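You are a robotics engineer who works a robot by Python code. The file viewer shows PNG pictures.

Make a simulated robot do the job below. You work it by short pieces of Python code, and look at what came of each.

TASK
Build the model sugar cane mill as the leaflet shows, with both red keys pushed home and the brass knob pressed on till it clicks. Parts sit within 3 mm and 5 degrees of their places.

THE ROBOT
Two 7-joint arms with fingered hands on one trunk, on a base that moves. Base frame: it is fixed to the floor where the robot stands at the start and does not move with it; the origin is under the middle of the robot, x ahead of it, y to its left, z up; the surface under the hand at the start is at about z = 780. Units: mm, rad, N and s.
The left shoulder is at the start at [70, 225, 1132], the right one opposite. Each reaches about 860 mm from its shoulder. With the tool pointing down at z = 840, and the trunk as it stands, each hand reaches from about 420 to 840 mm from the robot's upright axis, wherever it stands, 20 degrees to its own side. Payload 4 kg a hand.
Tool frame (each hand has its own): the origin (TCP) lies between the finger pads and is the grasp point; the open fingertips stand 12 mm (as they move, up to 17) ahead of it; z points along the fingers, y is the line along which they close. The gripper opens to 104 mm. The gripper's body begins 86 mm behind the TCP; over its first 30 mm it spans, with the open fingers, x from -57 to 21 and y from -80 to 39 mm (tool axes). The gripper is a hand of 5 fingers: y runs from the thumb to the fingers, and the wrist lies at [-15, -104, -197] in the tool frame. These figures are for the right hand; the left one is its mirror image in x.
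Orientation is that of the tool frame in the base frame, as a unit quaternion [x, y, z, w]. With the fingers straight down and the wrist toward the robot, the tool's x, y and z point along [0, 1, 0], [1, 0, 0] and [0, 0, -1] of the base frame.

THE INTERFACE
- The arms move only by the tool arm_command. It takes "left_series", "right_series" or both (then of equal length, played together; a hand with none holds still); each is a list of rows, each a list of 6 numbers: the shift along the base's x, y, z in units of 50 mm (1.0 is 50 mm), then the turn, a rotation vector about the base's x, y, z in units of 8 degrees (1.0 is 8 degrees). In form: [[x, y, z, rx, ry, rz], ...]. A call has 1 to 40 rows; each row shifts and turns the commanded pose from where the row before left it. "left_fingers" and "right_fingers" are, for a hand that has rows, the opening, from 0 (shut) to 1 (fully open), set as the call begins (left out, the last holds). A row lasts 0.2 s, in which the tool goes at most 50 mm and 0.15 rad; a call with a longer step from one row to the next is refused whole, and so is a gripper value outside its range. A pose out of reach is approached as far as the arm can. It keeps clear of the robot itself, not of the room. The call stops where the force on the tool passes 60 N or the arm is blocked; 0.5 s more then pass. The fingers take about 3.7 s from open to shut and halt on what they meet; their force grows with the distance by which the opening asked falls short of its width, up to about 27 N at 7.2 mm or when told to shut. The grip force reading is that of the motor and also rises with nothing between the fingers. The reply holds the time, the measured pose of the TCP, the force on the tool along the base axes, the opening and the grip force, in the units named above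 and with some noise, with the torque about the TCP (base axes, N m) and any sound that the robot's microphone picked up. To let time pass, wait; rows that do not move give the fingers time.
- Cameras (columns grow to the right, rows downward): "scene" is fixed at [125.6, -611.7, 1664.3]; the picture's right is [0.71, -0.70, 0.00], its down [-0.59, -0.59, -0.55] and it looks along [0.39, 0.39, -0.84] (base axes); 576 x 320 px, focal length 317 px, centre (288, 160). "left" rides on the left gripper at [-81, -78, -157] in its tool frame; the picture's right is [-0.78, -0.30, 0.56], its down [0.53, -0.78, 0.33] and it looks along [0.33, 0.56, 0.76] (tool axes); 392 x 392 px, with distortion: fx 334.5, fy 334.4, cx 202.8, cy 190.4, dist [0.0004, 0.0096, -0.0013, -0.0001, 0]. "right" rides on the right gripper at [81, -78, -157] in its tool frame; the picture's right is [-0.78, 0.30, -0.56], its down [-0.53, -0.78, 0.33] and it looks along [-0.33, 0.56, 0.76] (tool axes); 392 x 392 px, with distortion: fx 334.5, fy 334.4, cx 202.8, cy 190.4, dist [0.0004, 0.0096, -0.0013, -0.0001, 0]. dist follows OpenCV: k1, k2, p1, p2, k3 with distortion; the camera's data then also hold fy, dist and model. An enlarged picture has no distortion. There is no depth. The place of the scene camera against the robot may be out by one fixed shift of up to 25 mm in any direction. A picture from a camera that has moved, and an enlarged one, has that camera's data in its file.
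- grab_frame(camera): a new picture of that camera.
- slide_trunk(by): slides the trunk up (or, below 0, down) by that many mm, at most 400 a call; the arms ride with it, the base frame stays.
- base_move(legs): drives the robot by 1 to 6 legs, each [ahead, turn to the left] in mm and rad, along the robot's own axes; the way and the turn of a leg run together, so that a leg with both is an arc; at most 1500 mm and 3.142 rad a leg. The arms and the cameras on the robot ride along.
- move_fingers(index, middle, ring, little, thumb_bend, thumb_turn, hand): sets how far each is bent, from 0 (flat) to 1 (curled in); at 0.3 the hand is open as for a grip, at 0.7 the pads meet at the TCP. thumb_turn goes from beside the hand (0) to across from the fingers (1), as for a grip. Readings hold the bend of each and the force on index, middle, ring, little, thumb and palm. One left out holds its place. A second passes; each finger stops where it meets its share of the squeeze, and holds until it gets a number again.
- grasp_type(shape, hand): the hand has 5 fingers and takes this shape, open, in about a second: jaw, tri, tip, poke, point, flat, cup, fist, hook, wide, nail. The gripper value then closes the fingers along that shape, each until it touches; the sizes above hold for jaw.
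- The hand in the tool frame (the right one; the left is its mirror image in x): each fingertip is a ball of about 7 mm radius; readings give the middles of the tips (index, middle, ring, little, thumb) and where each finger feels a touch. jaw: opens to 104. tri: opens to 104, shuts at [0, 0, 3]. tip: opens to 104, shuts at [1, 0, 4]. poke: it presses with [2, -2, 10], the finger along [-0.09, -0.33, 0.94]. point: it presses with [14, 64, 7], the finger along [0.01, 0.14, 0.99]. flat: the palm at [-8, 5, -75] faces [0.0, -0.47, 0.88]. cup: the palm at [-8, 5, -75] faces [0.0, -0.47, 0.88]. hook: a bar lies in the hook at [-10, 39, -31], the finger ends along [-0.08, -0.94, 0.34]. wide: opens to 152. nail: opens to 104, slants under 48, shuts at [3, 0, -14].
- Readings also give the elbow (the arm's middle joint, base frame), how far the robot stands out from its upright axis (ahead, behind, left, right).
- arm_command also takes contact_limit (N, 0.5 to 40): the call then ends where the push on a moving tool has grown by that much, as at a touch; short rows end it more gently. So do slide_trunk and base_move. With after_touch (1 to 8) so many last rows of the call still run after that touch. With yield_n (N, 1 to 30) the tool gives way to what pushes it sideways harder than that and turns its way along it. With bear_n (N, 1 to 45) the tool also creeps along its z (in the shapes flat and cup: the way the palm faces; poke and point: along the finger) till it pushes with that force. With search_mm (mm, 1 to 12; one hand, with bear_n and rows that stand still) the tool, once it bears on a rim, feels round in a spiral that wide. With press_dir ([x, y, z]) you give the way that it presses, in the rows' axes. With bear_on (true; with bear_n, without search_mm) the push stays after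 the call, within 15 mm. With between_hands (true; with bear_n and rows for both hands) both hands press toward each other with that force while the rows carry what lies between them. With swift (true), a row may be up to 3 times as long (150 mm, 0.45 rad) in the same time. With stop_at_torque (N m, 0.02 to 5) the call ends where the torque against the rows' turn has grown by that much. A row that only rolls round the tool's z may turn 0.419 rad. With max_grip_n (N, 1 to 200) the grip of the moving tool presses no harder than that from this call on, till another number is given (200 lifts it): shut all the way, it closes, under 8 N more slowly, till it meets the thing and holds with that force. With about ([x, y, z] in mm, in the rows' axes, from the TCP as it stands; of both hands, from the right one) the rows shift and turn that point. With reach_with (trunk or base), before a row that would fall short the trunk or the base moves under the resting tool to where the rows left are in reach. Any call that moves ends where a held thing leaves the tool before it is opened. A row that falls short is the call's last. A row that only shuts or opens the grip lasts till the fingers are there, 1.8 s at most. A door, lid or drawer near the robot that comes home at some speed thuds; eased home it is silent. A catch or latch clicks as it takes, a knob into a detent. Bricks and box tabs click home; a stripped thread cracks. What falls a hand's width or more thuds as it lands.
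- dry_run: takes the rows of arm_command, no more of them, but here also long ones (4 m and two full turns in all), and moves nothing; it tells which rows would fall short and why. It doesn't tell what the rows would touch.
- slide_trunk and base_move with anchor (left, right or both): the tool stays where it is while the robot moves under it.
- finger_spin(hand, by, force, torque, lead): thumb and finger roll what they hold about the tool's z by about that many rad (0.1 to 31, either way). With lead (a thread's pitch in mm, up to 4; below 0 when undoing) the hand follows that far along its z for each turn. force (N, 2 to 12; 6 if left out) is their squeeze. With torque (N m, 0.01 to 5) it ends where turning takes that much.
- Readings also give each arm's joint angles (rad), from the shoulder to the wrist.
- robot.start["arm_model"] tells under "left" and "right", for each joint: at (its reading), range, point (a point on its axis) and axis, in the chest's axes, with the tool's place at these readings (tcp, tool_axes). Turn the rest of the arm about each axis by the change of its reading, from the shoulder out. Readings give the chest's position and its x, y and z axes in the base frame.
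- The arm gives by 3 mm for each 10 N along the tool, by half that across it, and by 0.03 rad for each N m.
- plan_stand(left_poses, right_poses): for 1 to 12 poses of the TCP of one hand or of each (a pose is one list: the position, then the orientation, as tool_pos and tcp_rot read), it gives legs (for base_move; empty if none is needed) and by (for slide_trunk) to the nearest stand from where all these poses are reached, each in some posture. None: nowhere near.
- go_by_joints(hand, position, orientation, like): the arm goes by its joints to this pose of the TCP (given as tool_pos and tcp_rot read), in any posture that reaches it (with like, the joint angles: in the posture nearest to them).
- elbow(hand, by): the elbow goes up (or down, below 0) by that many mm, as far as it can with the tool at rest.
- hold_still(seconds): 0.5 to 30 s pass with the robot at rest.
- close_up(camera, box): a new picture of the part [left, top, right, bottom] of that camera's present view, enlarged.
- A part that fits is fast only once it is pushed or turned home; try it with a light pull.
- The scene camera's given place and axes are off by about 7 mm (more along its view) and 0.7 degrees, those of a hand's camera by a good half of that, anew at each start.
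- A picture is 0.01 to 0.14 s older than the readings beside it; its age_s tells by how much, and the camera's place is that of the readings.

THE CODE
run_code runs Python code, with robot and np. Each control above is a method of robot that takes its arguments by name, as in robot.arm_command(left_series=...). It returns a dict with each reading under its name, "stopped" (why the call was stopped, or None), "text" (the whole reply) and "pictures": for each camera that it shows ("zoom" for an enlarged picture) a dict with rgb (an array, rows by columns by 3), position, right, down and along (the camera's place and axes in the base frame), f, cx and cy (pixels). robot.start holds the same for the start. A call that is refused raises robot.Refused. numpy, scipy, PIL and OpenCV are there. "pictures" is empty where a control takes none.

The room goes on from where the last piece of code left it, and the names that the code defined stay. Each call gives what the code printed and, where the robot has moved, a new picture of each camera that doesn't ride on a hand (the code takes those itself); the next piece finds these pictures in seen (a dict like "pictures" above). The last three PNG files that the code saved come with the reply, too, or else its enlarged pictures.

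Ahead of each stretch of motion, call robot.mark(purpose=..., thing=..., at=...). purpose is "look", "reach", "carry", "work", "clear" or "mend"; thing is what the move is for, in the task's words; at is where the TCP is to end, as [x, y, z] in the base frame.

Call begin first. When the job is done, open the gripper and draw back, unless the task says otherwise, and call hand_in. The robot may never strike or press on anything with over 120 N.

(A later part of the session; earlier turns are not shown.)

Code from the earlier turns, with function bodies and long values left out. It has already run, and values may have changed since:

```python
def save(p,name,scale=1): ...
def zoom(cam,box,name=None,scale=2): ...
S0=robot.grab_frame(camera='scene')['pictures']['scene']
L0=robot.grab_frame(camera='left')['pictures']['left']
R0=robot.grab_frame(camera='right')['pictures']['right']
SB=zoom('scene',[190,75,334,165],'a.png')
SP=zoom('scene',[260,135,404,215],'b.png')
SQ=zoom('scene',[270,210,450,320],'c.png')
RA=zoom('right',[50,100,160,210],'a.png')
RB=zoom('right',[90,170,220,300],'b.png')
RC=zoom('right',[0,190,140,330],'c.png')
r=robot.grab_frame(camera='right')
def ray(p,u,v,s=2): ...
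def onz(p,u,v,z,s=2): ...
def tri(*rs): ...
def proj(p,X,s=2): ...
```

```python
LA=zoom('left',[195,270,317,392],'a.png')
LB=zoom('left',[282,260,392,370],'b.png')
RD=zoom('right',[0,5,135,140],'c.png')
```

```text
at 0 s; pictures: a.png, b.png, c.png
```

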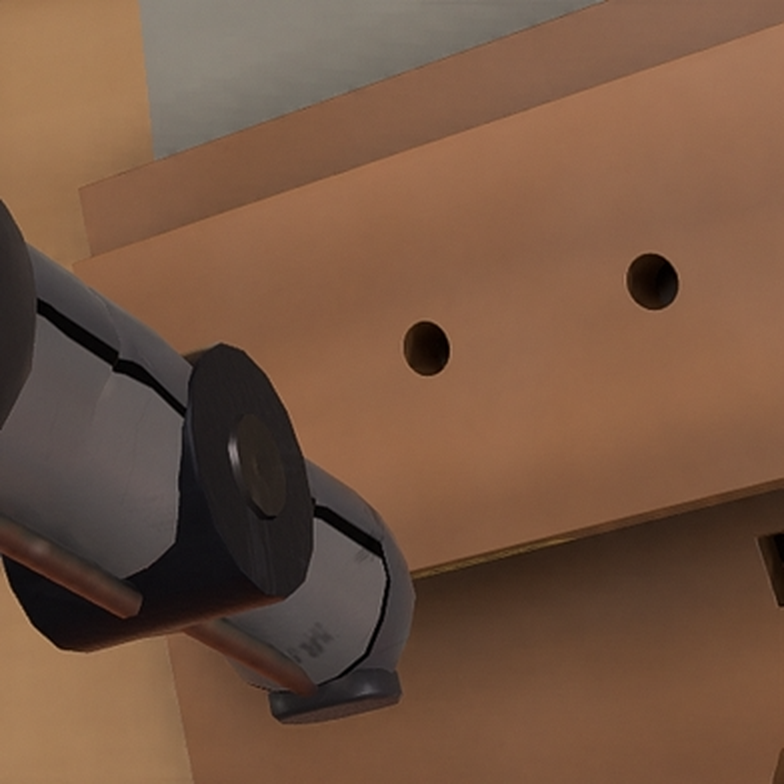

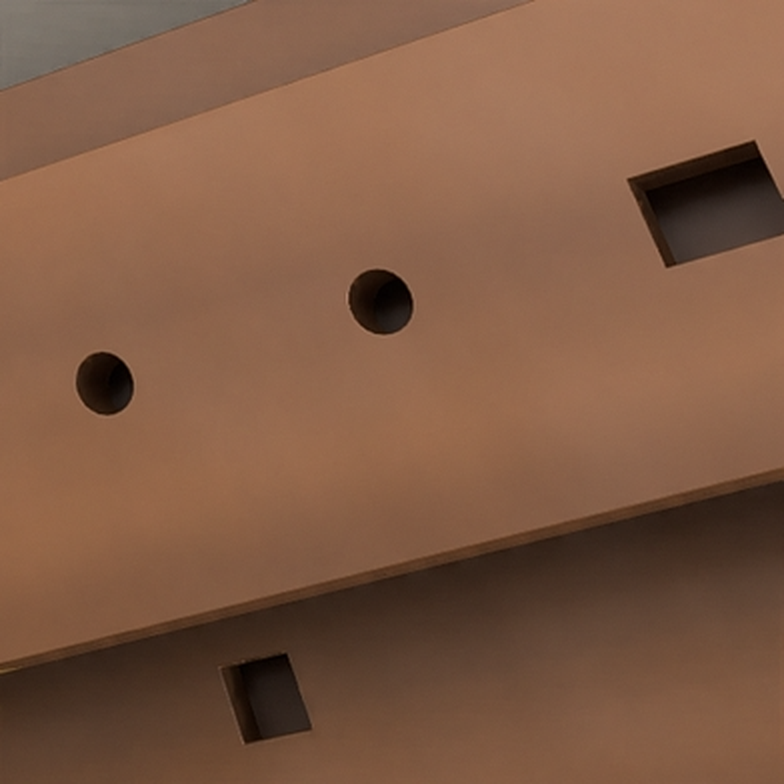

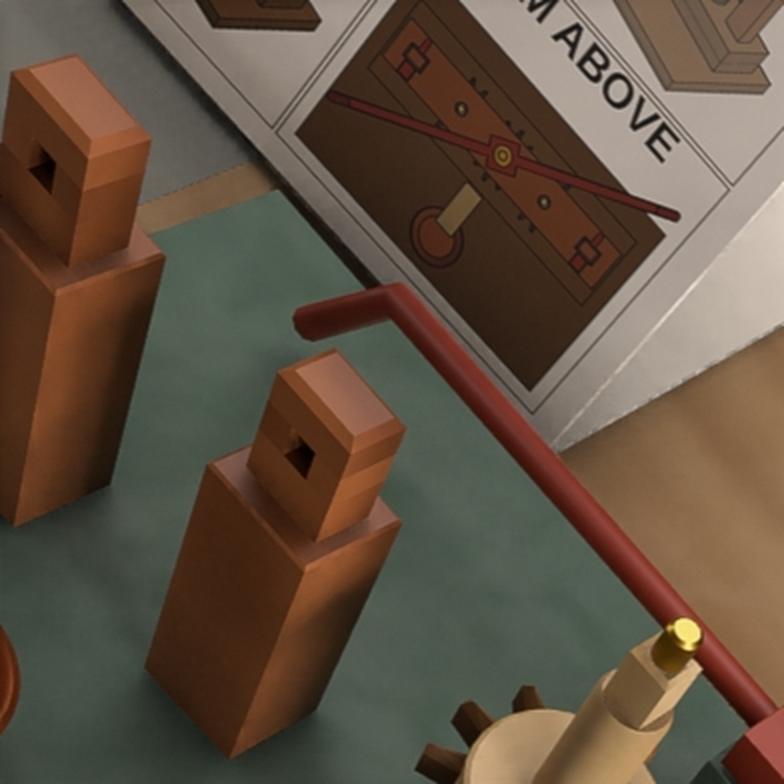

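```python
lib = r'''
import numpy as np, cv2
from PIL import Image, ImageDraw
from scipy.spatial.transform import Rotation as Rot
from scipy.optimize import least_squares
from scipy.sparse import lil_matrix
def camR(p):
    R=np.stack([p['right'],p['down'],p['along']],1).astype(float)
    u,s,vt=np.linalg.svd(R);return u@vt
class BA:
    def __init__(s):
        s.views={};s.obs=[];s.pts={};s.mount={c:np.zeros(6) for c in('scene','left','right')};s.dv={};s.cons=[]
    def view(s,vid,cam,*pics):
        if vid not in s.views:
            s.views[vid]=(cam,np.array(pics[0]['position'],float),camR(pics[0]));s.dv[vid]=np.zeros(6)
        for p in pics:p['vid']=vid
    def pose(s,vid,mount=None,dv=None):
        cam,o,R=s.views[vid];m=(mount or s.mount)[cam];d=(dv or s.dv)[vid]
        return o+R@m[:3]+d[:3],Rot.from_rotvec(d[3:]*1e-3).as_matrix()@R@Rot.from_rotvec(m[3:]*1e-3).as_matrix()
    def fix(s,p):
        o,R=s.pose(p['vid']);q=dict(p);q.update(position=o,right=R[:,0],down=R[:,1],along=R[:,2]);return q
    def add(s,p,sc=2,sig=1.5,**k):
        for n,(u,v) in k.items():
            s.obs=[o for o in s.obs if not(o[0]==p['vid'] and o[1]==n)]
            x=np.array([(u/sc-p['cx'])/p['f'],(v/sc-p['cy'])/p.get('fy',p['f'])])
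            if 'dist' in p: x=cv2.undistortPoints(x.reshape(1,1,2),np.eye(3),np.array(p['dist'])).ravel()
            s.obs.append((p['vid'],n,x,np.hypot(sig/sc/p['f'],2e-4)))
    def solve(s,verbose=True):
        cnt={}
        for o in s.obs:cnt.setdefault(o[1],[]).append(o)
        names=[n for n in cnt if len(cnt[n])>1]
        for n in names:
            if n not in s.pts:
                A=np.zeros((3,3));b=np.zeros(3)
                for vid,_,x,_ in cnt[n]:
                    o,R=s.pose(vid);d=R@np.r_[x,1];d/=np.linalg.norm(d);M=np.eye(3)-np.outer(d,d);A+=M;b+=M@o
                s.pts[n]=np.linalg.solve(A,b)
        obs=[o for o in s.obs if o[1] in names]
        vids=sorted({o[0] for o in obs});cams=list(s.mount)
        x0=np.concatenate([s.mount[c] for c in cams]+[s.dv[v] for v in vids]+[s.pts[n] for n in names])
        vi=np.array([vids.index(o[0]) for o in obs]);pi=np.array([names.index(o[1]) for o in obs]);xs=np.array([o[2] for o in obs]);sg=np.array([o[3] for o in obs])
        def un(x):
            m={c:x[6*i:6*i+6] for i,c in enumerate(cams)};d={v:x[18+6*i:24+6*i] for i,v in enumerate(vids)}
            return m,d,x[18+6*len(vids):].reshape(-1,3)
        def res(x):
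            m,d,P=un(x);ps=[s.pose(v,m,d) for v in vids];O=np.array([p[0] for p in ps]);Rs=np.array([p[1] for p in ps])
            c=np.einsum('nij,ni->nj',Rs[vi],P[pi]-O[vi]);r=[((c[:,:2]/c[:,2:]-xs)/sg[:,None]).ravel()]
            r.append(m['scene']/np.array([14,14,16,9,9,9]))
            for k in('left','right'):r.append(m[k]/np.array([2.5,2.5,3.5,5,5,5]))
            for v in vids:r.append(d[v]/(np.array([1,1,1,1.5,1.5,1.5]) if s.views[v][0]!='scene' else 0.01))
            D=dict(zip(names,P))
            for f in s.cons:r.append(np.atleast_1d(f(D)))
            return np.concatenate(r)
        so=least_squares(res,x0,loss='soft_l1',f_scale=2,x_scale=1.0)
        m,d,P=un(so.x);s.mount=m;s.dv.update(d);s.pts.update(dict(zip(names,P)))
        sd=np.sqrt(np.diag(np.linalg.pinv(so.jac.T@so.jac)));ms,ds,Ps=un(sd)
        r=so.fun[:2*len(obs)].reshape(-1,2)
        print('rms',np.sqrt((r**2).mean()).round(2))
        for o,e in zip(obs,r):
            if np.abs(e).max()>2.5:print('  outlier',o[0],o[1],e)
        for c in cams:print(c,m[c],'+-',ms[c])
        if verbose:
            for v in vids:print(v,d[v])
            for n,p,q in zip(names,P,Ps):
                if verbose is True or any(n.startswith(k) for k in verbose):print(n,p,'+-',q,len(cnt[n]))
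def level(names,sig=0.15):
    def f(D):
        z=np.array([D[n][2] for n in names if n in D]);return (z-z.mean())/sig if len(z) else np.zeros(0)
    return f
def vert(a,b,sig=0.2):
    return lambda D:(D[a]-D[b])[:2]/sig if a in D and b in D else np.zeros(0)
'''
open('lib.py','w').write(lib);exec(lib)
ba=BA()
ba.view('S','scene',S0,SB,SP,SQ);ba.view('L0','left',L0,LA,LB);ba.view('R0','right',R0,RA,RB,RC,RD)
ba.add(SB,h1=(495.5,146),h2=(552.5,207.5),h3=(611,271.5),rR_bl=(679,323),rR_br=(703,349),rR_fl=(653,337),rR_fr=(677,364),sq=(466.5,301),blk_bl=(475,23),blk_fl=(345,87),blk_fr=(641,420),blk_br=(779,343),pl_bl=(505,37),pl_fl=(181,194),pl_fr=(493,584),pl_br=(837,383),leaf_bl=(762,79),rL_bl=(437,66),rL_br=(459,88),rL_fl=(414,77),rL_fr=(435,100))
ba.add(LA,h1=(427,348.5),h2=(652.5,281.5),blk_bl=(74,263),pl_bl=(79,189))
ba.add(LB,h3=(381,301.5),rR_bl=(627,178),rR_br=(756,140),rR_fl=(666,268),sq=(266,698))
ba.add(L0,leaf_bl=(493,448))
ba.add(SQ,knob=(388,321),r3tip=(644,208),mat_br=(862,296),bm_h3=(241,345),k1tip=(497,302))
ba.add(RC,knob=(595,558),bm_h3=(310,724))
ba.add(RB,r3tip=(641,402),mat_br=(778,381),k1tip=(274,595))
ba.add(SP,r1tip=(623,365),hub_a=(820,416),hub_b=(863,477),mat_bl=(564,93),p1top=(393,84),p2top=(488,232),p1s_fr=(374,179),p1b_fr=(364,298),p1s_br=(437,153),p1b_br=(420,273),p2s_fr=(469,327),p2b_fr=(449,441),p2s_br=(532,299),p2s_fl=(431,269),p2b_fl=(414,385),leafknob=(700,62))
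ba.add(RA,r1tip=(486,101),hub_a=(646,164),hub_b=(733,266))
ba.add(RD,mat_bl=(279,189),p1top=(80,99),p2top=(342,394),p1s_fr=(56,293),p1b_fr=(16,527),p1s_br=(165,258),p1b_br=(110,485),p2s_fr=(304,570),p2b_fr=(231,758),p2s_br=(402,521),p2s_fl=(207,466),p2b_fl=(145,667),leafknob=(503,156))
ba.cons=[level(['h1','h2','h3','rR_bl','rR_br','rR_fl','rR_fr','rL_bl','rL_br','rL_fl','rL_fr','blk_bl','blk_fl','blk_fr','blk_br']),level(['sq','pl_bl','pl_fl','pl_fr','pl_br']),level(['mat_bl','mat_br','mat_fl','mat_fr']),level(['p1top','p2top'],.3),level(['p1b_fr','p2b_fr','p1b_br','p2b_fl','mat_bl'],.7),vert('p1s_fr','p1b_fr',.7),vert('p2s_fr','p2b_fr',.7),vert('p1s_br','p1b_br',.7),vert('p2s_fl','p2b_fl',.7)]
ba.solve()
```

```text
rms 0.34
scene [ 12.08  15.43   4.95   4.55   1.62 -13.36] +- [4.22 3.87 9.7  4.16 3.99 3.99]
left [-0.15 -0.12 -0.1   1.01  0.65  0.09] +- [2.41 2.23 3.43 4.35 4.65 3.98]
right [-0.28 -0.16 -0.7  -4.32 -2.45  0.56] +- [2.36 2.4  3.09 4.32 3.41 3.38]
L0 [ 0.02  0.01  0.03 -0.07 -0.04 -0.08]
R0 [-0.02  0.07  0.03  0.09  0.38 -0.17]
S [ 0. -0. -0. -0. -0.  0.]
h1 [616.07  61.62 817.29] +- [4.02 4.9  5.92] 2
h2 [608.96   9.39 817.29] +- [3.91 4.36 5.92] 2
h3 [601.78 -42.91 817.29] +- [3.8  3.88 5.92] 2
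rR_bl [603.13 -89.79 817.28] +- [3.78 3.54 5.92] 2
rR_br [ 600.06 -110.64  817.3 ] +- [3.75 3.4  5.92] 2
rR_fl [588.09 -87.56 817.28] +- [3.67 3.54 5.92] 2
sq [554.64  16.86 782.97] +- [3.62 4.57 6.67] 2
blk_bl [667.72 139.21 817.28] +- [4.59 5.84 5.92] 2
pl_bl [694.68 151.14 782.97] +- [5.06 6.29 6.67] 2
leaf_bl [783.53  37.66 770.93] +- [6.68 5.7  8.31] 2
knob [ 366.31 -540.5   808.69] +- [ 3.36  4.2  11.81] 2
r3tip [ 453.21 -592.89  897.17] +- [4.57 5.04 9.83] 2
mat_br [ 540.   -683.81  790.12] +- [ 6.34  7.11 12.51] 2
bm_h3 [ 311.72 -501.52  806.37] +- [ 2.98  3.57 11.87] 2
k1tip [ 412.62 -568.25  794.91] +- [ 3.98  4.72 12.16] 2
r1tip [ 506.46 -429.55  943.81] +- [5.44 2.68 8.95] 2
hub_a [ 594.9  -465.26  845.78] +- [ 7.24  3.17 11.34] 2
hub_b [ 586.08 -491.63  845.84] +- [ 7.05  3.48 11.29] 2
mat_bl [ 671.82 -281.98  790.13] +- [ 8.6   3.95 12.51] 2
p1top [ 552.8  -285.35  911.61] +- [6.29 3.71 9.75] 2
p2top [ 530.88 -352.44  911.62] +- [5.9  2.88 9.75] 2
p1s_fr [ 537.18 -294.6   876.62] +- [ 5.98  3.63 10.52] 2
p1b_fr [ 537.53 -294.85  790.29] +- [ 5.96  3.66 12.53] 2
p1s_br [ 562.2  -302.64  875.19] +- [ 6.46  3.53 10.56] 2
p1b_br [ 562.15 -302.62  790.18] +- [ 6.44  3.56 12.53] 2
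p2s_fr [ 515.63 -361.73  875.53] +- [ 5.57  2.85 10.49] 2
p2b_fr [ 515.64 -362.03  790.19] +- [ 5.57  2.9  12.53] 2
p2s_br [ 540.05 -369.97  876.13] +- [ 6.16  2.81 10.67] 2
p2s_fl [ 524.15 -335.25  874.75] +- [ 5.73  3.09 10.53] 2
p2b_fl [ 524.11 -335.2   790.14] +- [ 5.72  3.14 12.53] 2
leafknob [ 704.56 -322.68  819.71] +- [ 9.74  3.55 12.45] 2
at 0 s; pictures: none, as the robot has not moved
```

```python
ba.cons.append(lambda D:(D['leaf_bl'][2]-781)/5)
ba.solve(verbose=['h2','mat','p1','p2','leaf','sq'])
print('bowl rim',onz(ba.fix(SP),266,372,822),'bottom',onz(ba.fix(SP),264,402,799))
lib2=r'''
RDOWN=np.array([[0,1,0],[1,0,0],[0,0,-1.]]).T
def Rz(d):return Rot.from_euler('z',d,degrees=True).as_matrix()
def Ryaw(d):return Rz(d)@RDOWN
def yawof(R):return np.degrees(np.arctan2(R[1,1],R[0,1]))
def tiltof(R):return np.degrees(R[:2,2])
def dense(poses,rad=40):
    P=[np.array(p[0],float) for p in poses];R0_=poses[0][1]
    V=[np.zeros(3)]
    for p in poses[1:]:V.append(Rot.from_matrix(p[1]@R0_.T).as_rotvec())
    X=[np.r_[p,v] for p,v in zip(P,V)];out=[X[0]];cur=X[0]
    for i in range(1,len(X)):
        if i<len(X)-1:
            l0=np.linalg.norm(P[i]-P[i-1])+1e-6;l1=np.linalg.norm(P[i+1]-P[i])+1e-6
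            a=X[i]+(X[i-1]-X[i])*min(rad/l0,.5);b=X[i]+(X[i+1]-X[i])*min(rad/l1,.5)
            out+=[cur+(a-cur)*t for t in np.linspace(0,1,60)[1:]]
            out+=[(1-t)**2*a+2*t*(1-t)*X[i]+t*t*b for t in np.linspace(0,1,40)[1:]];cur=b
        else: out+=[cur+(X[i]-cur)*t for t in np.linspace(0,1,60)[1:]]
    return np.array(out),R0_
def plan(hand,poses,v=42,w=0.13,rad=40,n=None,acc=0.3,v0=0.0,v1=0.0):
    X,R0_=dense([cmd[hand]]+list(poses),rad)
    d=np.diff(X,axis=0);ds=np.maximum(np.linalg.norm(d[:,:3],axis=1)/v,np.linalg.norm(d[:,3:],axis=1)/w)+1e-9
    s=np.r_[0,np.cumsum(ds)];sm=(s[1:]+s[:-1])/2
    sp=np.minimum(1,np.minimum(np.sqrt(v0**2+2*acc*sm),np.sqrt(v1**2+2*acc*(s[-1]-sm))))
    t=np.r_[0,np.cumsum(ds/sp)]
    N=n or max(1,int(np.ceil(t[-1])))
    Y=np.array([np.interp(np.linspace(0,t[-1],N+1),t,X[:,k]) for k in range(6)]).T
    rows=[]
    for a,b in zip(Y[:-1],Y[1:]):
        dr=(Rot.from_rotvec(b[3:])*Rot.from_rotvec(a[3:]).inv()).as_rotvec()
        rows.append([float(x) for x in np.r_[(b[:3]-a[:3])/50,np.degrees(dr)/8]])
    return rows
def meas(r,h):return np.array(r[h+'_tool_pos'],float),Rot.from_quat(r[h+'_tcp_rot']).as_matrix()
def report(r,hands=('right',),tips=False):
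    global last
    last=r;log.append(({h:(cmd[h][0].copy(),cmd[h][1].copy()) for h in cmd},{k:v for k,v in r.items() if k!='pictures'}))
    extra=[l for l in r['text'].split('\n') if not l.startswith(('left_','right_','clock','trunk','robot x','stands out','chest'))]
    print('t',r.get('clock'),'stopped',r['stopped'],extra)
    for h in hands:
        p,R=meas(r,h)
        print(' ',h,'pos',p,'dev',p-cmd[h][0],'yaw %.1f'%yawof(R),'tilt',tiltof(R),'F',r[h+'_contact_force'],'T',r[h+'_torque'],'w',r[h+'_grip_width'],'g',r[h+'_grasp_force'],'ff',r[h+'_finger forces'])
        for k in r:
            if k.startswith(h) and k[len(h)+1:] not in('tool_pos','tcp_rot','contact_force','torque','grip_width','grasp_force','finger forces','shape','bend','fingertips','joint angles','elbow'):print('   ',k,r[k])
        if tips:print('   tips',r[h+'_fingertips'],'bend',r[h+'_bend'],'q',r[h+'_joint angles'],'elbow',r[h+'_elbow'],'chest',r['chest position'])
def send(rows,tips=False,**kw):
    r=robot.arm_command(**{h+'_series':v for h,v in rows.items()},**kw)
    for h,v in rows.items():
        p,R=cmd[h]
        for x in v:
            p=p+np.array(x[:3])*50;R=Rot.from_rotvec(np.radians(np.array(x[3:])*8)).as_matrix()@R
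        cmd[h]=(p,R)
        if r['stopped'] or 'bear_n' in kw or 'yield_n' in kw:
            pm,Rm=meas(r,h);print('  (planned end',p,')')
            cmd[h]=(pm,R if Rot.from_matrix(Rm@R.T).magnitude()<0.015 else Rm)
    report(r,tuple(rows),tips);return r
def go(poses,hand='right',f=None,tips=False,v=42,w=0.13,rad=40,n=None,acc=0.3,**kw):
    rows=plan(hand,poses,v,w,rad,n,acc)
    if f is not None:kw[hand+'_fingers']=float(np.clip(f/104,0,1))
    assert len(rows)<=40,len(rows)
    return send({hand:rows},tips,**kw)
def still(n=1,hand='right',f=None,tips=True,**kw):
    if f is not None:kw[hand+'_fingers']=float(np.clip(f/104,0,1))
    return send({hand:[[0.]*6]*n},tips,**kw)
def mark(purpose,thing,at):robot.mark(purpose=purpose,thing=thing,at=[round(float(x),1) for x in at])
'''
open('lib2.py','w').write(lib2);exec(lib2)
log=[];last=robot.start
cmd={'right':(np.array([343,-505.9,1093.8]),RDOWN.copy()),'left':(np.array([604.7,-47.9,1121.9]),RDOWN.copy())}
def orth(M):
    u,s,vt=np.linalg.svd(M);return u@vt
CAMT={'left':(np.array([-81,-78,-157.]),RDOWN.T@camR(L0)),'right':(np.array([81,-78,-157.]),RDOWN.T@camR(R0))}
def lookpose(hand,C,T,px,yaw0):
    o,Rc=CAMT[hand];R=Ryaw(yaw0)
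    d=R@Rc@np.array([(px[0]-202.8)/334.5,(px[1]-190.4)/334.5,1]);d/=np.linalg.norm(d)
    e=np.array(T,float)-C;e/=np.linalg.norm(e)
    ax=np.cross(d,e);R=Rot.from_rotvec(ax/np.linalg.norm(ax)*np.arccos(d@e)).as_matrix()@R
    return np.array(C)-R@o,R
for C in ([350,230,1060],[380,250,1060]):
  for y0 in (-20,-40):
    LP=lookpose('left',C,[595,5,875],(290,135),y0)
    print(LP[0],LP[1].T)
    print(robot.dry_run(left_series=plan('left',[LP]))['text'])
print(robot.dry_run(right_series=plan('right',[([462,-300,930],Ryaw(76)),([462,-300,815],Ryaw(76))]))['text'])
```

```text
rms 0.34
scene [ 11.2   15.15   9.07   5.8    1.96 -13.87] +- [4.13 3.87 8.98 3.97 3.99 3.94]
left [ 0.24 -0.21 -1.48  0.66  1.52  0.2 ] +- [2.39 2.24 3.27 4.33 4.63 3.98]
right [-0.34 -0.9  -1.23 -3.06 -2.33  0.91] +- [2.36 2.35 3.08 4.02 3.41 3.38]
L0 [-0.05 -0.09  0.08 -0.11  0.03 -0.09]
R0 [ 0.04  0.15  0.09  0.13  0.29 -0.14]
S [ 0. -0. -0. -0. -0.  0.]
h2 [607.08   7.11 821.72] +- [3.49 3.8  4.2 ] 2
sq [553.15  14.46 787.87] +- [3.34 3.97 4.8 ] 2
leaf_bl [778.72  33.78 778.23] +- [4.83 4.32 4.46] 2
mat_br [ 538.45 -680.35  795.27] +- [ 6.24  6.35 11.62] 2
mat_bl [ 669.19 -282.06  795.28] +- [ 8.34  3.97 11.62] 2
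p1top [ 550.99 -285.55  915.65] +- [6.11 3.73 9.05] 2
p2top [ 529.24 -352.08  915.66] +- [5.75 2.87 9.05] 2
p1s_fr [ 535.6  -294.68  880.87] +- [5.85 3.65 9.82] 2
p1b_fr [ 535.96 -294.94  795.44] +- [ 5.84  3.68 11.65] 2
p1s_br [ 560.41 -302.64  879.47] +- [6.3  3.55 9.85] 2
p1b_br [ 560.37 -302.62  795.34] +- [ 6.29  3.58 11.65] 2
p2s_fr [ 514.23 -361.25  879.77] +- [5.47 2.82 9.78] 2
p2b_fr [ 514.25 -361.54  795.35] +- [ 5.47  2.87 11.64] 2
p2s_br [ 538.37 -369.43  880.5 ] +- [6.02 2.77 9.92] 2
p2s_fl [ 522.68 -334.99  879.  ] +- [5.62 3.1  9.82] 2
p2b_fl [ 522.64 -334.94  795.3 ] +- [ 5.61  3.14 11.64] 2
leafknob [ 701.51 -322.45  824.76] +- [ 9.4   3.56 11.57] 2
bowl rim [ 473.88 -302.14  822.  ] bottom [ 473.68 -302.01  799.  ]
[490.37 187.71 934.29] [[ 0.59  0.77 -0.25]
 [ 0.78 -0.47  0.41]
 [ 0.2  -0.44 -0.88]]
every row is in reach
left fingertips at the last pose, as now bent (base frame): [[532.0, 155.0, 958.0], [543.0, 168.0, 953.0], [553.0, 182.0, 953.0], [556.0, 203.0, 965.0], [444.0, 215.0, 909.0]]
[502.44 188.95 948.78] [[ 0.7   0.72 -0.04]
 [ 0.66 -0.62  0.43]
 [ 0.28 -0.33 -0.9 ]]
every row is in reach
left fingertips at the last pose, as now bent (base frame): [[537.0, 148.0, 972.0], [549.0, 160.0, 971.0], [561.0, 173.0, 974.0], [564.0, 191.0, 989.0], [463.0, 225.0, 922.0]]
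[509.91 193.01 928.97] [[ 0.62  0.72 -0.31]
 [ 0.77 -0.5   0.39]
 [ 0.12 -0.48 -0.87]]
left hand would fall short: row 11 (row 11: joint 7 at its end (1 is at the shoulder); short by 11.0 mm and 0.035 rad; another posture of the arm reaches the last pose; with reach_with the robot looks for a place from which the rows are in reach)
left fingertips at the last pose, as now bent (base frame): [[551.0, 159.0, 951.0], [562.0, 170.0, 946.0], [573.0, 183.0, 944.0], [578.0, 205.0, 955.0], [464.0, 222.0, 905.0]]
[522.99 193.95 942.93] [[ 0.74  0.66 -0.1 ]
 [ 0.64 -0.65  0.42]
 [ 0.21 -0.38 -0.9 ]]
left hand would fall short: row 10, 11 (row 10: joint 7 at its end (1 is at the shoulder); short by 19.0 mm and 0.052 rad; another posture of the arm reaches the last pose; with reach_with the robot looks for a place from which the rows are in reach)
left fingertips at the last pose, as now bent (base frame): [[555.0, 152.0, 966.0], [569.0, 162.0, 964.0], [581.0, 174.0, 966.0], [586.0, 193.0, 980.0], [485.0, 232.0, 917.0]]
every row is in reach
right fingertips at the last pose, as now bent (base frame): [[469.0, -241.0, 813.0], [486.0, -245.0, 812.0], [503.0, -249.0, 816.0], [517.0, -254.0, 835.0], [447.0, -356.0, 814.0]]
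at 0 s; pictures: scene
```

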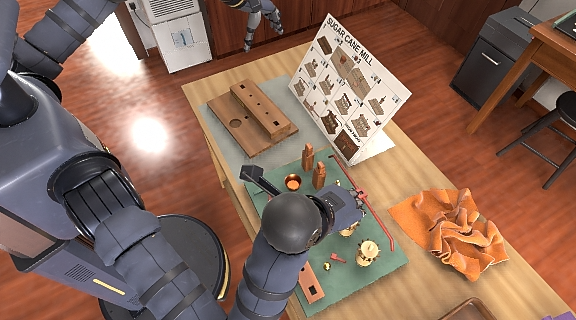

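```python
LP=lookpose('left',[310,245,1060],[595,5,875],(290,140),-25)
print(LP[0],LP[1].T)
def Rax(ax,d):
    ax=np.array(ax,float);return Rot.from_rotvec(ax/np.linalg.norm(ax)*np.radians(d)).as_matrix()
Rb=Ryaw(76);Rb=Rax(Rb[:,1],-10)@Rb;print(Rb.T)
RP=([468,-303,975],Rb)
n=max(len(plan('left',[LP])),len(plan('right',[RP])))
rows={'left':plan('left',[LP],n=n),'right':plan('right',[RP],n=n)}
t=robot.dry_run(left_series=rows['left'],right_series=rows['right'])['text'];print(t)
assert 'every row is in reach' in t and Rb[0,2]>0
mark('reach','bowl',[474,-302,818])
r=robot.grasp_type(shape='tri',hand='right');report(r,tips=True)
r=send(rows,tips=True,right_fingers=75/104)
def snap(cam,vid,name=None):
    p=robot.grab_frame(camera=cam)['pictures'][cam];ba.view(vid,cam,p)
    if cam!='scene':vpose[vid]=(cmd[cam][0].copy(),cmd[cam][1].copy(),meas(last,cam))
    if name:save(p,name,2)
    return p
def zm(cam,vid,box,name=None):
    p=zoom(cam,box,name);ba.view(vid,cam,p)
    assert np.linalg.norm(ba.views[vid][1]-p['position'])<0.01,'view changed'
    if cam!='scene':vpose[vid]=(cmd[cam][0].copy(),cmd[cam][1].copy(),meas(last,cam))
    return p
vpose={}
L1=snap('left','L1','a.png');R1=snap('right','R1','b.png')
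```

```text
[461.94 204.48 947.91] [[ 0.61  0.77 -0.17]
 [ 0.74 -0.48  0.48]
 [ 0.29 -0.42 -0.86]]
[[-0.96  0.24 -0.17]
 [ 0.24  0.97 -0.  ]
 [ 0.17 -0.04 -0.98]]
every row is in reach
left fingertips at the last pose, as now bent (base frame): [[501.0, 172.0, 974.0], [513.0, 184.0, 971.0], [523.0, 198.0, 972.0], [524.0, 219.0, 985.0], [418.0, 233.0, 919.0]]
right fingertips at the last pose, as now bent (base frame): [[476.0, -245.0, 972.0], [493.0, -248.0, 974.0], [508.0, -252.0, 981.0], [519.0, -256.0, 1002.0], [453.0, -360.0, 974.0]]
t 0.9 stopped None []
  right pos [ 342.9 -506.8 1093.4] dev [-0.1 -0.9 -0.4] yaw 0.1 tilt [0. 0.] F [-0.1, 0.5, 1.5] T [-0.01, 0.01, 0.0] w 102.3 g 0.1 ff [0.0, 0.1, 0.1, 0.0, 0.0, 0.1]
   tips [[8.0, 57.6, 2.7], [-9.0, 59.0, 4.5], [-25.2, -7.5, -50.6], [-35.5, -9.1, -54.6], [-0.8, -59.0, 2.3]] bend [0.31, 0.3, 0.92, 0.92, 0.3, 0.97] q [-0.087, 1.206, 1.049, 2.018, 1.438, -1.936, 0.134] elbow [72.2, -539.0, 1027.1] chest [0.5, -0.3, 1132.4]
t 4.2 stopped None ["left joints allow a turn about the tool's z of: [0.0, 0.0]", "right joints allow a turn about the tool's z of: [0.698, -2.618]"]
  left pos [460.3 205.7 948.1] dev [-1.64  1.22  0.19] yaw -33.2 tilt [ 16.16 -23.93] F [0.6, 0.5, -0.1] T [0.05, 0.0, -0.02] w 104.0 g 0.1 ff [0.1, 0.1, 0.1, 0.0, 0.1, 0.0]
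    left joints allow a turn about the tool's z of [0.0, 0.0]
   tips [[-6.0, 58.2, 3.2], [10.6, 59.2, 4.6], [28.1, 60.2, 0.2], [42.7, 56.5, -18.5], [-0.4, -58.7, 1.9]] bend [0.3, 0.3, 0.3, 0.3, 0.3, 0.97] q [1.393, 1.511, -1.634, 2.288, -1.906, 0.246, -2.77] elbow [109.5, 553.3, 1122.1] chest [0.3, -0.3, 1131.9]
  right pos [ 466.3 -301.2  975.6] dev [-1.7  1.8  0.6] yaw 76.3 tilt [ 9.49 -2.41] F [0.8, -0.2, -0.9] T [-0.03, -0.03, 0.01] w 73.0 g 0.0 ff [0.1, 0.1, 0.0, 0.1, 0.0, 0.0]
    right joints allow a turn about the tool's z of [0.698, -2.618]
   tips [[8.5, 44.3, 4.2], [-9.1, 45.1, 3.9], [-25.8, -7.8, -55.0], [-37.1, -7.7, -62.2], [-0.1, -45.4, 2.7]] bend [0.42, 0.41, 0.95, 0.96, 0.42, 0.99] q [-0.541, 1.922, 0.471, 1.937, 2.293, -0.859, -1.091] elbow [151.0, -530.9, 1229.1] chest [0.3, -0.3, 1131.9]
at 4 s; pictures: scene, a.png, b.png
```

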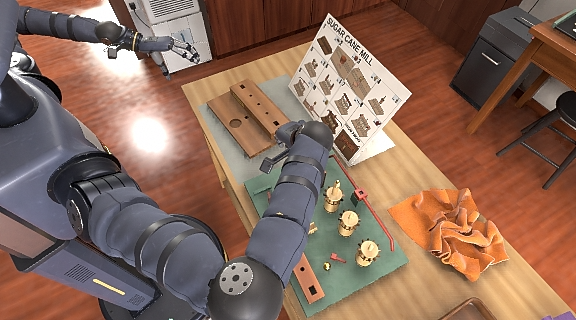

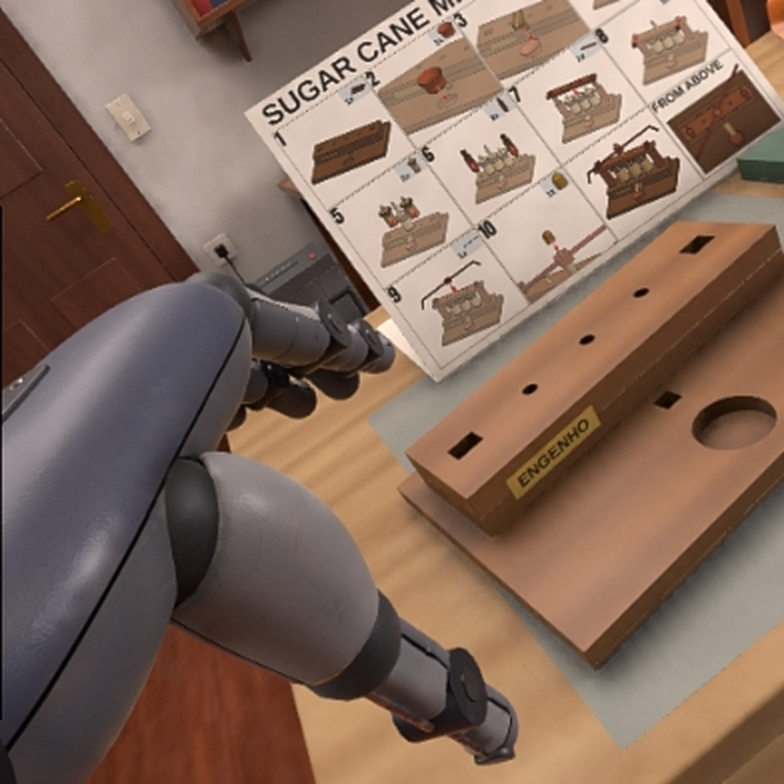

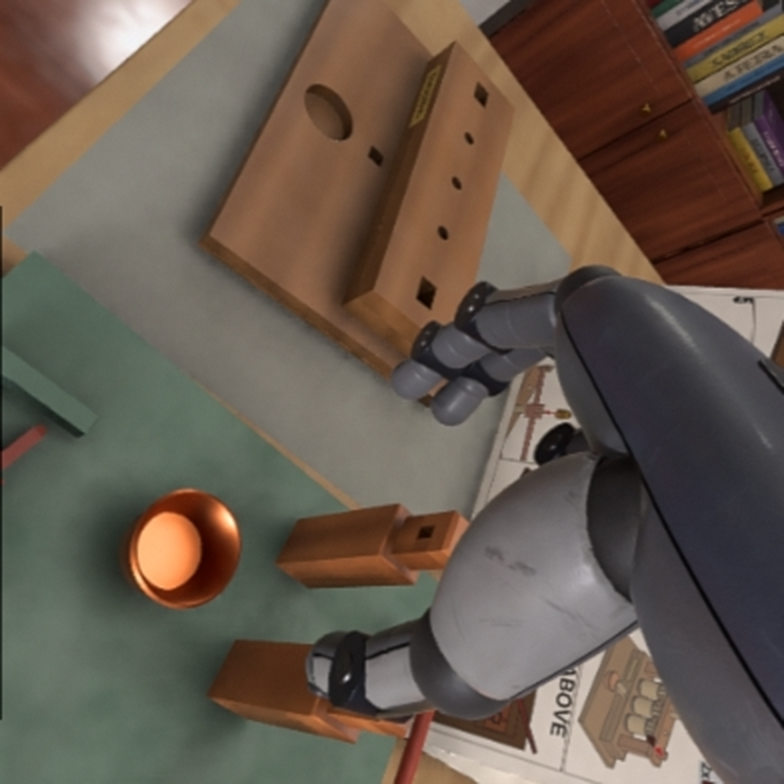

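```python
L1a=zm('left','L1',[192,170,312,290],'a.png')
L1b=zm('left','L1',[272,105,392,230],'b.png')
R1a=zm('right','R1',[140,15,290,165],'c.png')
```

```text
at 4 s; pictures: a.png, b.png, c.png
```

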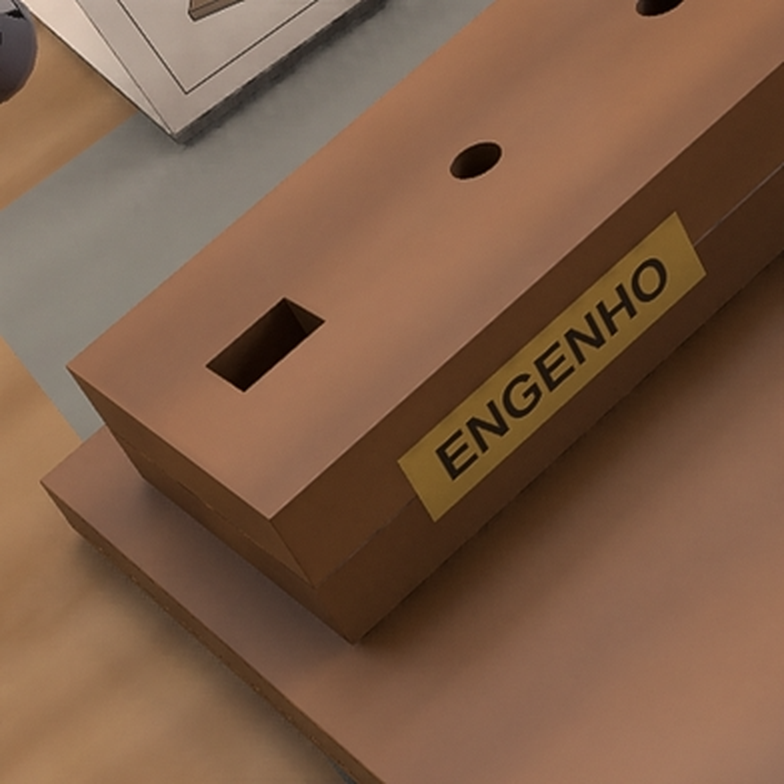

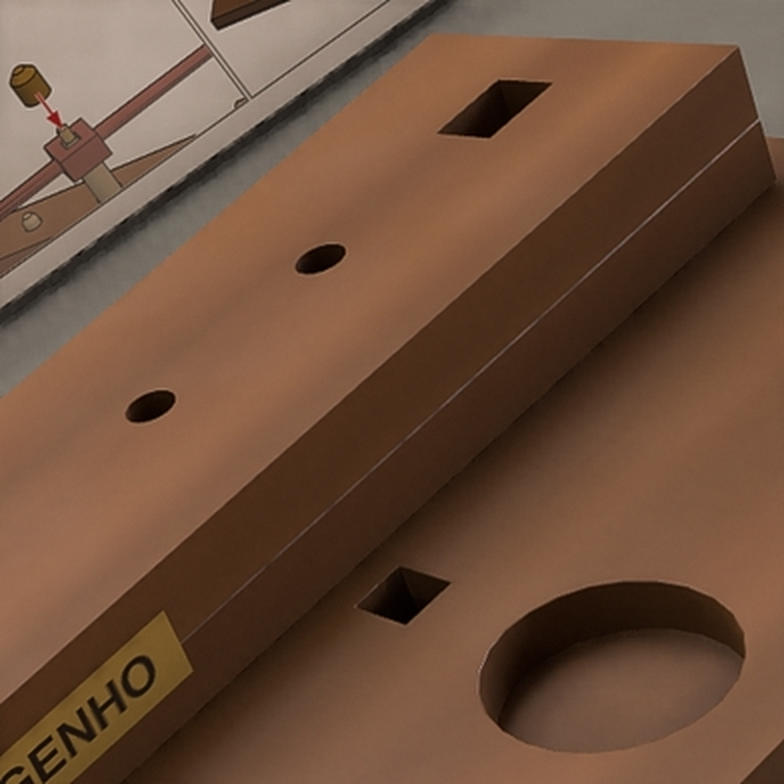

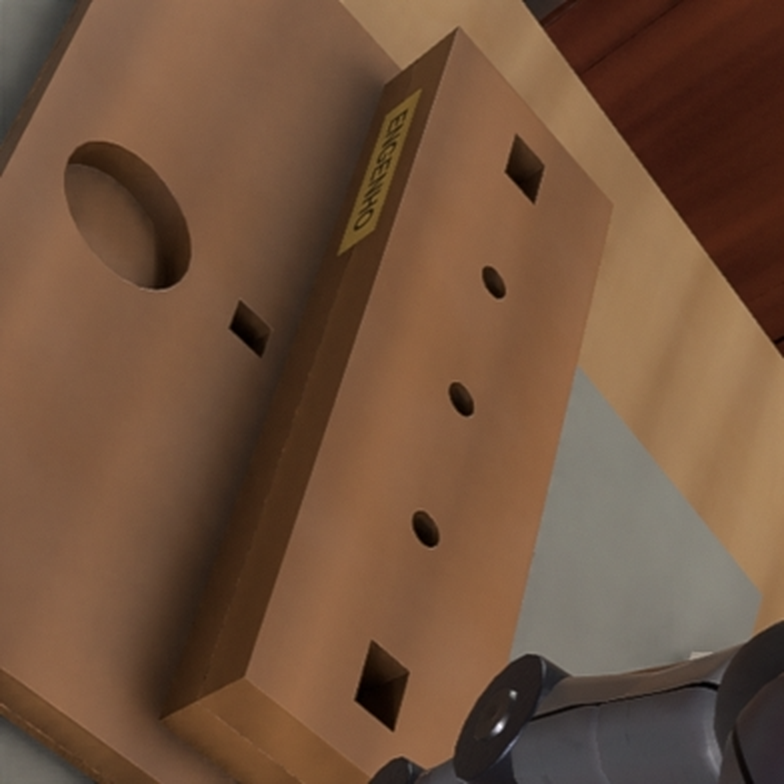

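```python
R1b=zm('right','R1',[50,230,135,315],'a.png')
R1c=zm('right','R1',[98,240,238,380],'b.png')
S1=zm('scene','S',[290,175,418,247],'c.png')
```

```text
at 4 s; pictures: a.png, b.png, c.png
```

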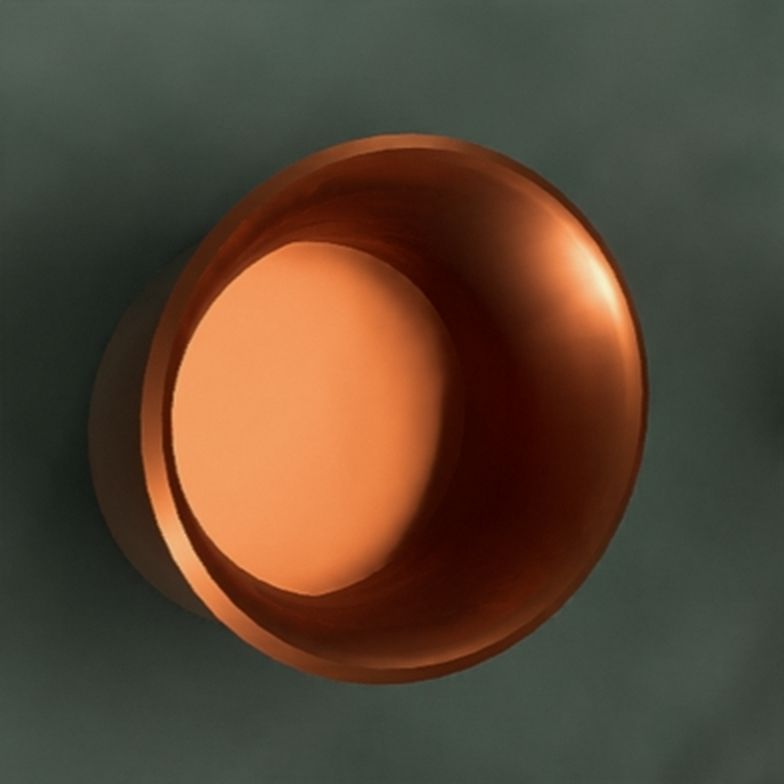

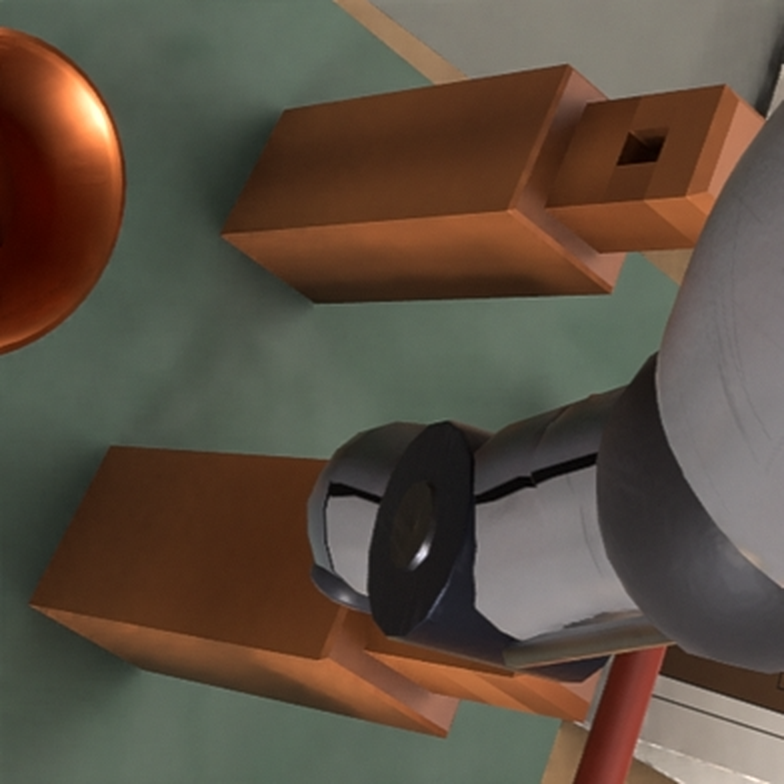

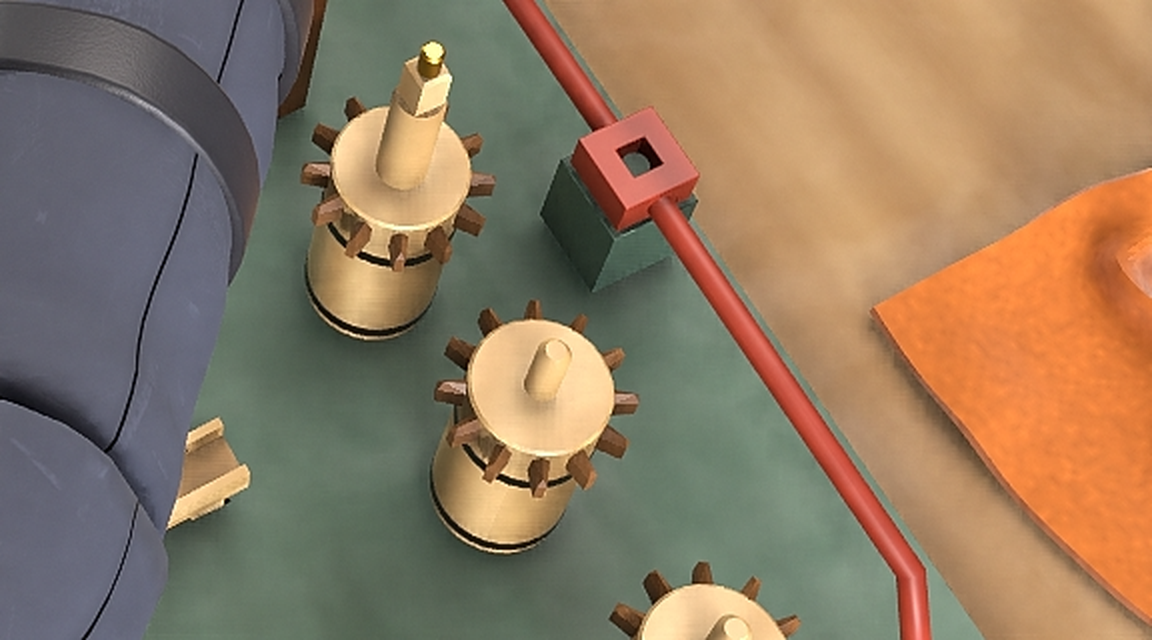

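```python
ba.add(L1a,h1=(475.5,161),rL_bl=(205,366),rL_fl=(244,392),rL_br=(286,297),rL_fr=(326,321),blk_bl=(66,367),blk_fl=(272,518),pl_bl=(40,481),leaf_bl=(177,137),lab_tr=(675,211),lab_br=(706,273),lab_tl=(398,461),lab_bl=(434,522))
ba.add(L1b,h2=(150.5,406.5),h3=(320.5,259),rR_bl=(438,134),rR_fl=(493,138),rR_br=(499,80),rR_fr=(553,83),blk_fr=(739,46),blk_br=(432,34),sq_bl=(355,607),sq_fl=(405,625),sq_br=(401,567),sq_fr=(452,583),sq=(403,595.5))
ba.add(L1,pl_fl=(586,657))
ba.add(R1a,h1=(493.5,282),h2=(461,399),h3=(426,529),rL_fl=(516,132),rL_bl=(545,167),rL_br=(535,205),rL_fr=(505,170),rR_fl=(372,640),rR_bl=(410,672),rR_br=(394,731),rR_fr=(355,700),blk_fl=(458,27),blk_bl=(613,205),blk_fr=(246,677),sq_fl=(241,299),sq_bl=(271,329),sq_br=(261,358),sq_fr=(229,328),sq=(250.5,328.5),lab_br=(338,256),lab_tl=(422,89))
ba.add(R1,pl_fr=(207,235),mat_fl=(35,252))
ba.add(R1c,p1b_fr=(221,236),p1b_br=(314,303),p1s_fr=(512,209),p1s_br=(613,293),p2b_fl=(111,447),p2b_fr=(29,605),p2s_fr=(323,657),p2s_br=(446,738),p1s_fl=(568,64),p1b_fl=(285,111),p1key=(641,148))
ba.add(SP,p1s_fl=(339,125),p1b_fl=(331,245))
ba.add(S1,r1tip=(432.5,51),r2tip=(554,350),hub_a=(651,106),hub_b=(699,175),hub_c=(626,210),hub_d=(579,140),ch_bl=(218,418),ch_br=(249,468))
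ba.add(RA,hub_c=(644,335),hub_d=(556,229),r2tip=(707,595))
ba.add(RC,ch_bl=(319,107),ch_br=(381,174))
ba.cons[1]=level(['sq','pl_bl','pl_fl','pl_fr','pl_br','sq_bl','sq_fl','sq_br','sq_fr'])
ba.cons.append(level(['hub_a','hub_b','hub_c','hub_d'],.3));ba.cons.append(level(['r2tip','r3tip'],.3))
ba.solve()
def toolfromcam(vid):
    cam,o,R=ba.views[vid];Rt=R@CAMT[cam][1].T;return o-Rt@CAMT[cam][0],Rt
for v in vpose:
    p,R=toolfromcam(v);c=vpose[v]
    print(v,'cam-cmd',p-c[0],Rot.from_matrix(R@c[1].T).as_rotvec()*1e3,'meas-cmd',c[2][0]-c[0],Rot.from_matrix(c[2][1]@c[1].T).as_rotvec()*1e3)
```

```text
rms 0.45
scene [ 10.62  10.33  10.54   1.78   3.32 -10.95] +- [2.66 2.64 4.17 2.46 2.75 2.67]
left [ 1.73 -0.41 -3.81  3.59  3.59  0.58] +- [1.93 1.6  2.08 2.62 2.8  2.01]
right [-0.7  -2.3  -1.08 -3.67 -1.09  0.08] +- [1.6  1.35 1.93 2.55 2.07 2.26]
L0 [ 0.01 -0.15  0.05 -0.16 -0.03 -0.35]
L1 [-0.26 -0.03 -0.03 -0.13  0.06 -0.03]
R0 [ 0.2   0.27  0.46  0.2   0.72 -1.44]
R1 [ 0.02 -0.03 -0.34  0.15 -0.26  1.31]
S [ 0. -0. -0. -0. -0.  0.]
h1 [612.96  53.95 826.26] +- [1.41 1.51 1.77] 4
h2 [605.8    2.59 826.26] +- [1.36 1.41 1.77] 4
h3 [598.64 -48.81 826.27] +- [1.32 1.32 1.77] 4
rR_bl [599.7  -94.99 826.21] +- [1.31 1.26 1.77] 4
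rR_br [ 596.68 -115.33  826.28] +- [1.3  1.23 1.78] 4
rR_fl [584.97 -92.9  826.25] +- [1.29 1.25 1.77] 4
rR_fr [ 582.35 -113.13  826.28] +- [1.3  1.25 1.77] 3
sq [552.43  10.09 792.3 ] +- [1.32 1.38 1.76] 4
blk_bl [663.83 130.07 826.19] +- [1.58 1.73 1.78] 4
blk_fl [584.9  140.58 826.21] +- [1.48 1.69 1.77] 3
blk_fr [ 547.98 -125.03  826.22] +- [1.25 1.21 1.77] 3
blk_br [ 626.73 -136.11  826.23] +- [1.43 1.34 1.78] 2
pl_bl [690.43 141.41 792.31] +- [1.69 1.79 1.77] 3
pl_fl [492.31 169.44 792.26] +- [1.57 1.85 1.77] 2
pl_fr [ 450.83 -128.23  792.29] +- [1.27 1.32 1.77] 2
leaf_bl [778.26  30.41 779.02] +- [1.95 1.7  1.96] 3
rL_bl [629.51 118.21 826.24] +- [1.54 1.67 1.78] 3
rL_br [626.38  97.73 826.3 ] +- [1.51 1.62 1.78] 3
rL_fl [614.87 120.36 826.29] +- [1.51 1.66 1.77] 3
rL_fr [611.78 100.03 826.33] +- [1.48 1.62 1.77] 3
knob [ 366.65 -537.69  815.91] +- [1.65 1.7  3.58] 2
r3tip [ 452.13 -589.28  903.76] +- [1.83 1.85 2.68] 2
mat_br [ 538.46 -679.87  796.77] +- [2.36 2.42 2.84] 2
bm_h3 [ 312.8  -499.11  813.87] +- [1.49 1.54 3.77] 2
k1tip [ 412.42 -565.24  802.05] +- [1.84 1.85 3.57] 2
mat_bl [ 669.1  -282.75  796.77] +- [2.48 1.52 2.83] 2
p1top [ 551.86 -285.56  916.28] +- [2.25 1.47 2.99] 2
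p2top [ 530.11 -351.92  916.3 ] +- [2.16 1.28 2.99] 2
p1s_fr [ 536.02 -294.91  882.23] +- [1.87 1.28 2.59] 3
p1b_fr [ 536.37 -295.29  796.86] +- [1.82 1.29 2.83] 3
p1s_br [ 560.46 -303.07  881.53] +- [1.94 1.27 2.53] 3
p1b_br [ 560.48 -303.06  796.77] +- [1.92 1.29 2.81] 3
p2s_fr [ 514.76 -361.12  881.19] +- [1.72 1.2  2.49] 3
p2b_fr [ 514.56 -361.67  796.71] +- [1.72 1.23 2.79] 3
p2s_br [ 538.68 -369.49  881.54] +- [1.83 1.22 2.49] 3
p2s_fl [ 523.08 -335.11  880.39] +- [1.84 1.24 2.72] 2
p2b_fl [ 523.07 -335.19  796.81] +- [1.77 1.23 2.83] 3
leafknob [ 701.58 -322.96  825.83] +- [3.37 1.64 3.65] 2
r1tip [ 505.28 -428.22  948.91] +- [2.   1.25 2.78] 2
hub_a [ 593.43 -463.68  851.07] +- [2.25 1.47 2.75] 2
hub_b [ 584.64 -489.85  851.06] +- [2.24 1.54 2.75] 2
lab_br [571.64  47.57 801.79] +- [1.38 1.49 1.79] 2
lab_tl [581.56 116.41 817.05] +- [1.47 1.64 1.8 ] 2
sq_bl [559.74  15.48 792.28] +- [1.34 1.42 1.76] 2
sq_fl [547.39  17.34 792.3 ] +- [1.32 1.42 1.76] 2
sq_br [557.71   2.87 792.29] +- [1.32 1.4  1.76] 2
sq_fr [545.27   4.62 792.31] +- [1.31 1.4  1.76] 2
p1s_fl [ 543.61 -269.04  882.2 ] +- [2.33 1.51 3.06] 2
p1b_fl [ 545.32 -268.63  796.31] +- [2.77 1.68 4.4 ] 2
r2tip [ 480.14 -504.16  903.82] +- [1.8  1.48 2.67] 2
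hub_c [ 557.17 -481.    850.95] +- [2.11 1.49 2.75] 2
hub_d [ 566.34 -455.15  851.  ] +- [2.11 1.42 2.75] 2
ch_bl [ 423.92 -433.52  826.04] +- [1.77 1.3  3.72] 2
ch_br [ 416.68 -452.1   829.31] +- [1.76 1.35 3.71] 2
L1 cam-cmd [-1.24  0.36 -1.74] [-1.67  3.36 -1.65] meas-cmd [-1.64  1.22  0.19] [ 0.34  3.12 -1.84]
R1 cam-cmd [-0.91  0.09 -1.21] [0.74 3.22 1.62] meas-cmd [-1.7  1.8  0.6] [-0.79  3.16  4.72]
at 4 s; pictures: none, as the robot has not moved
```

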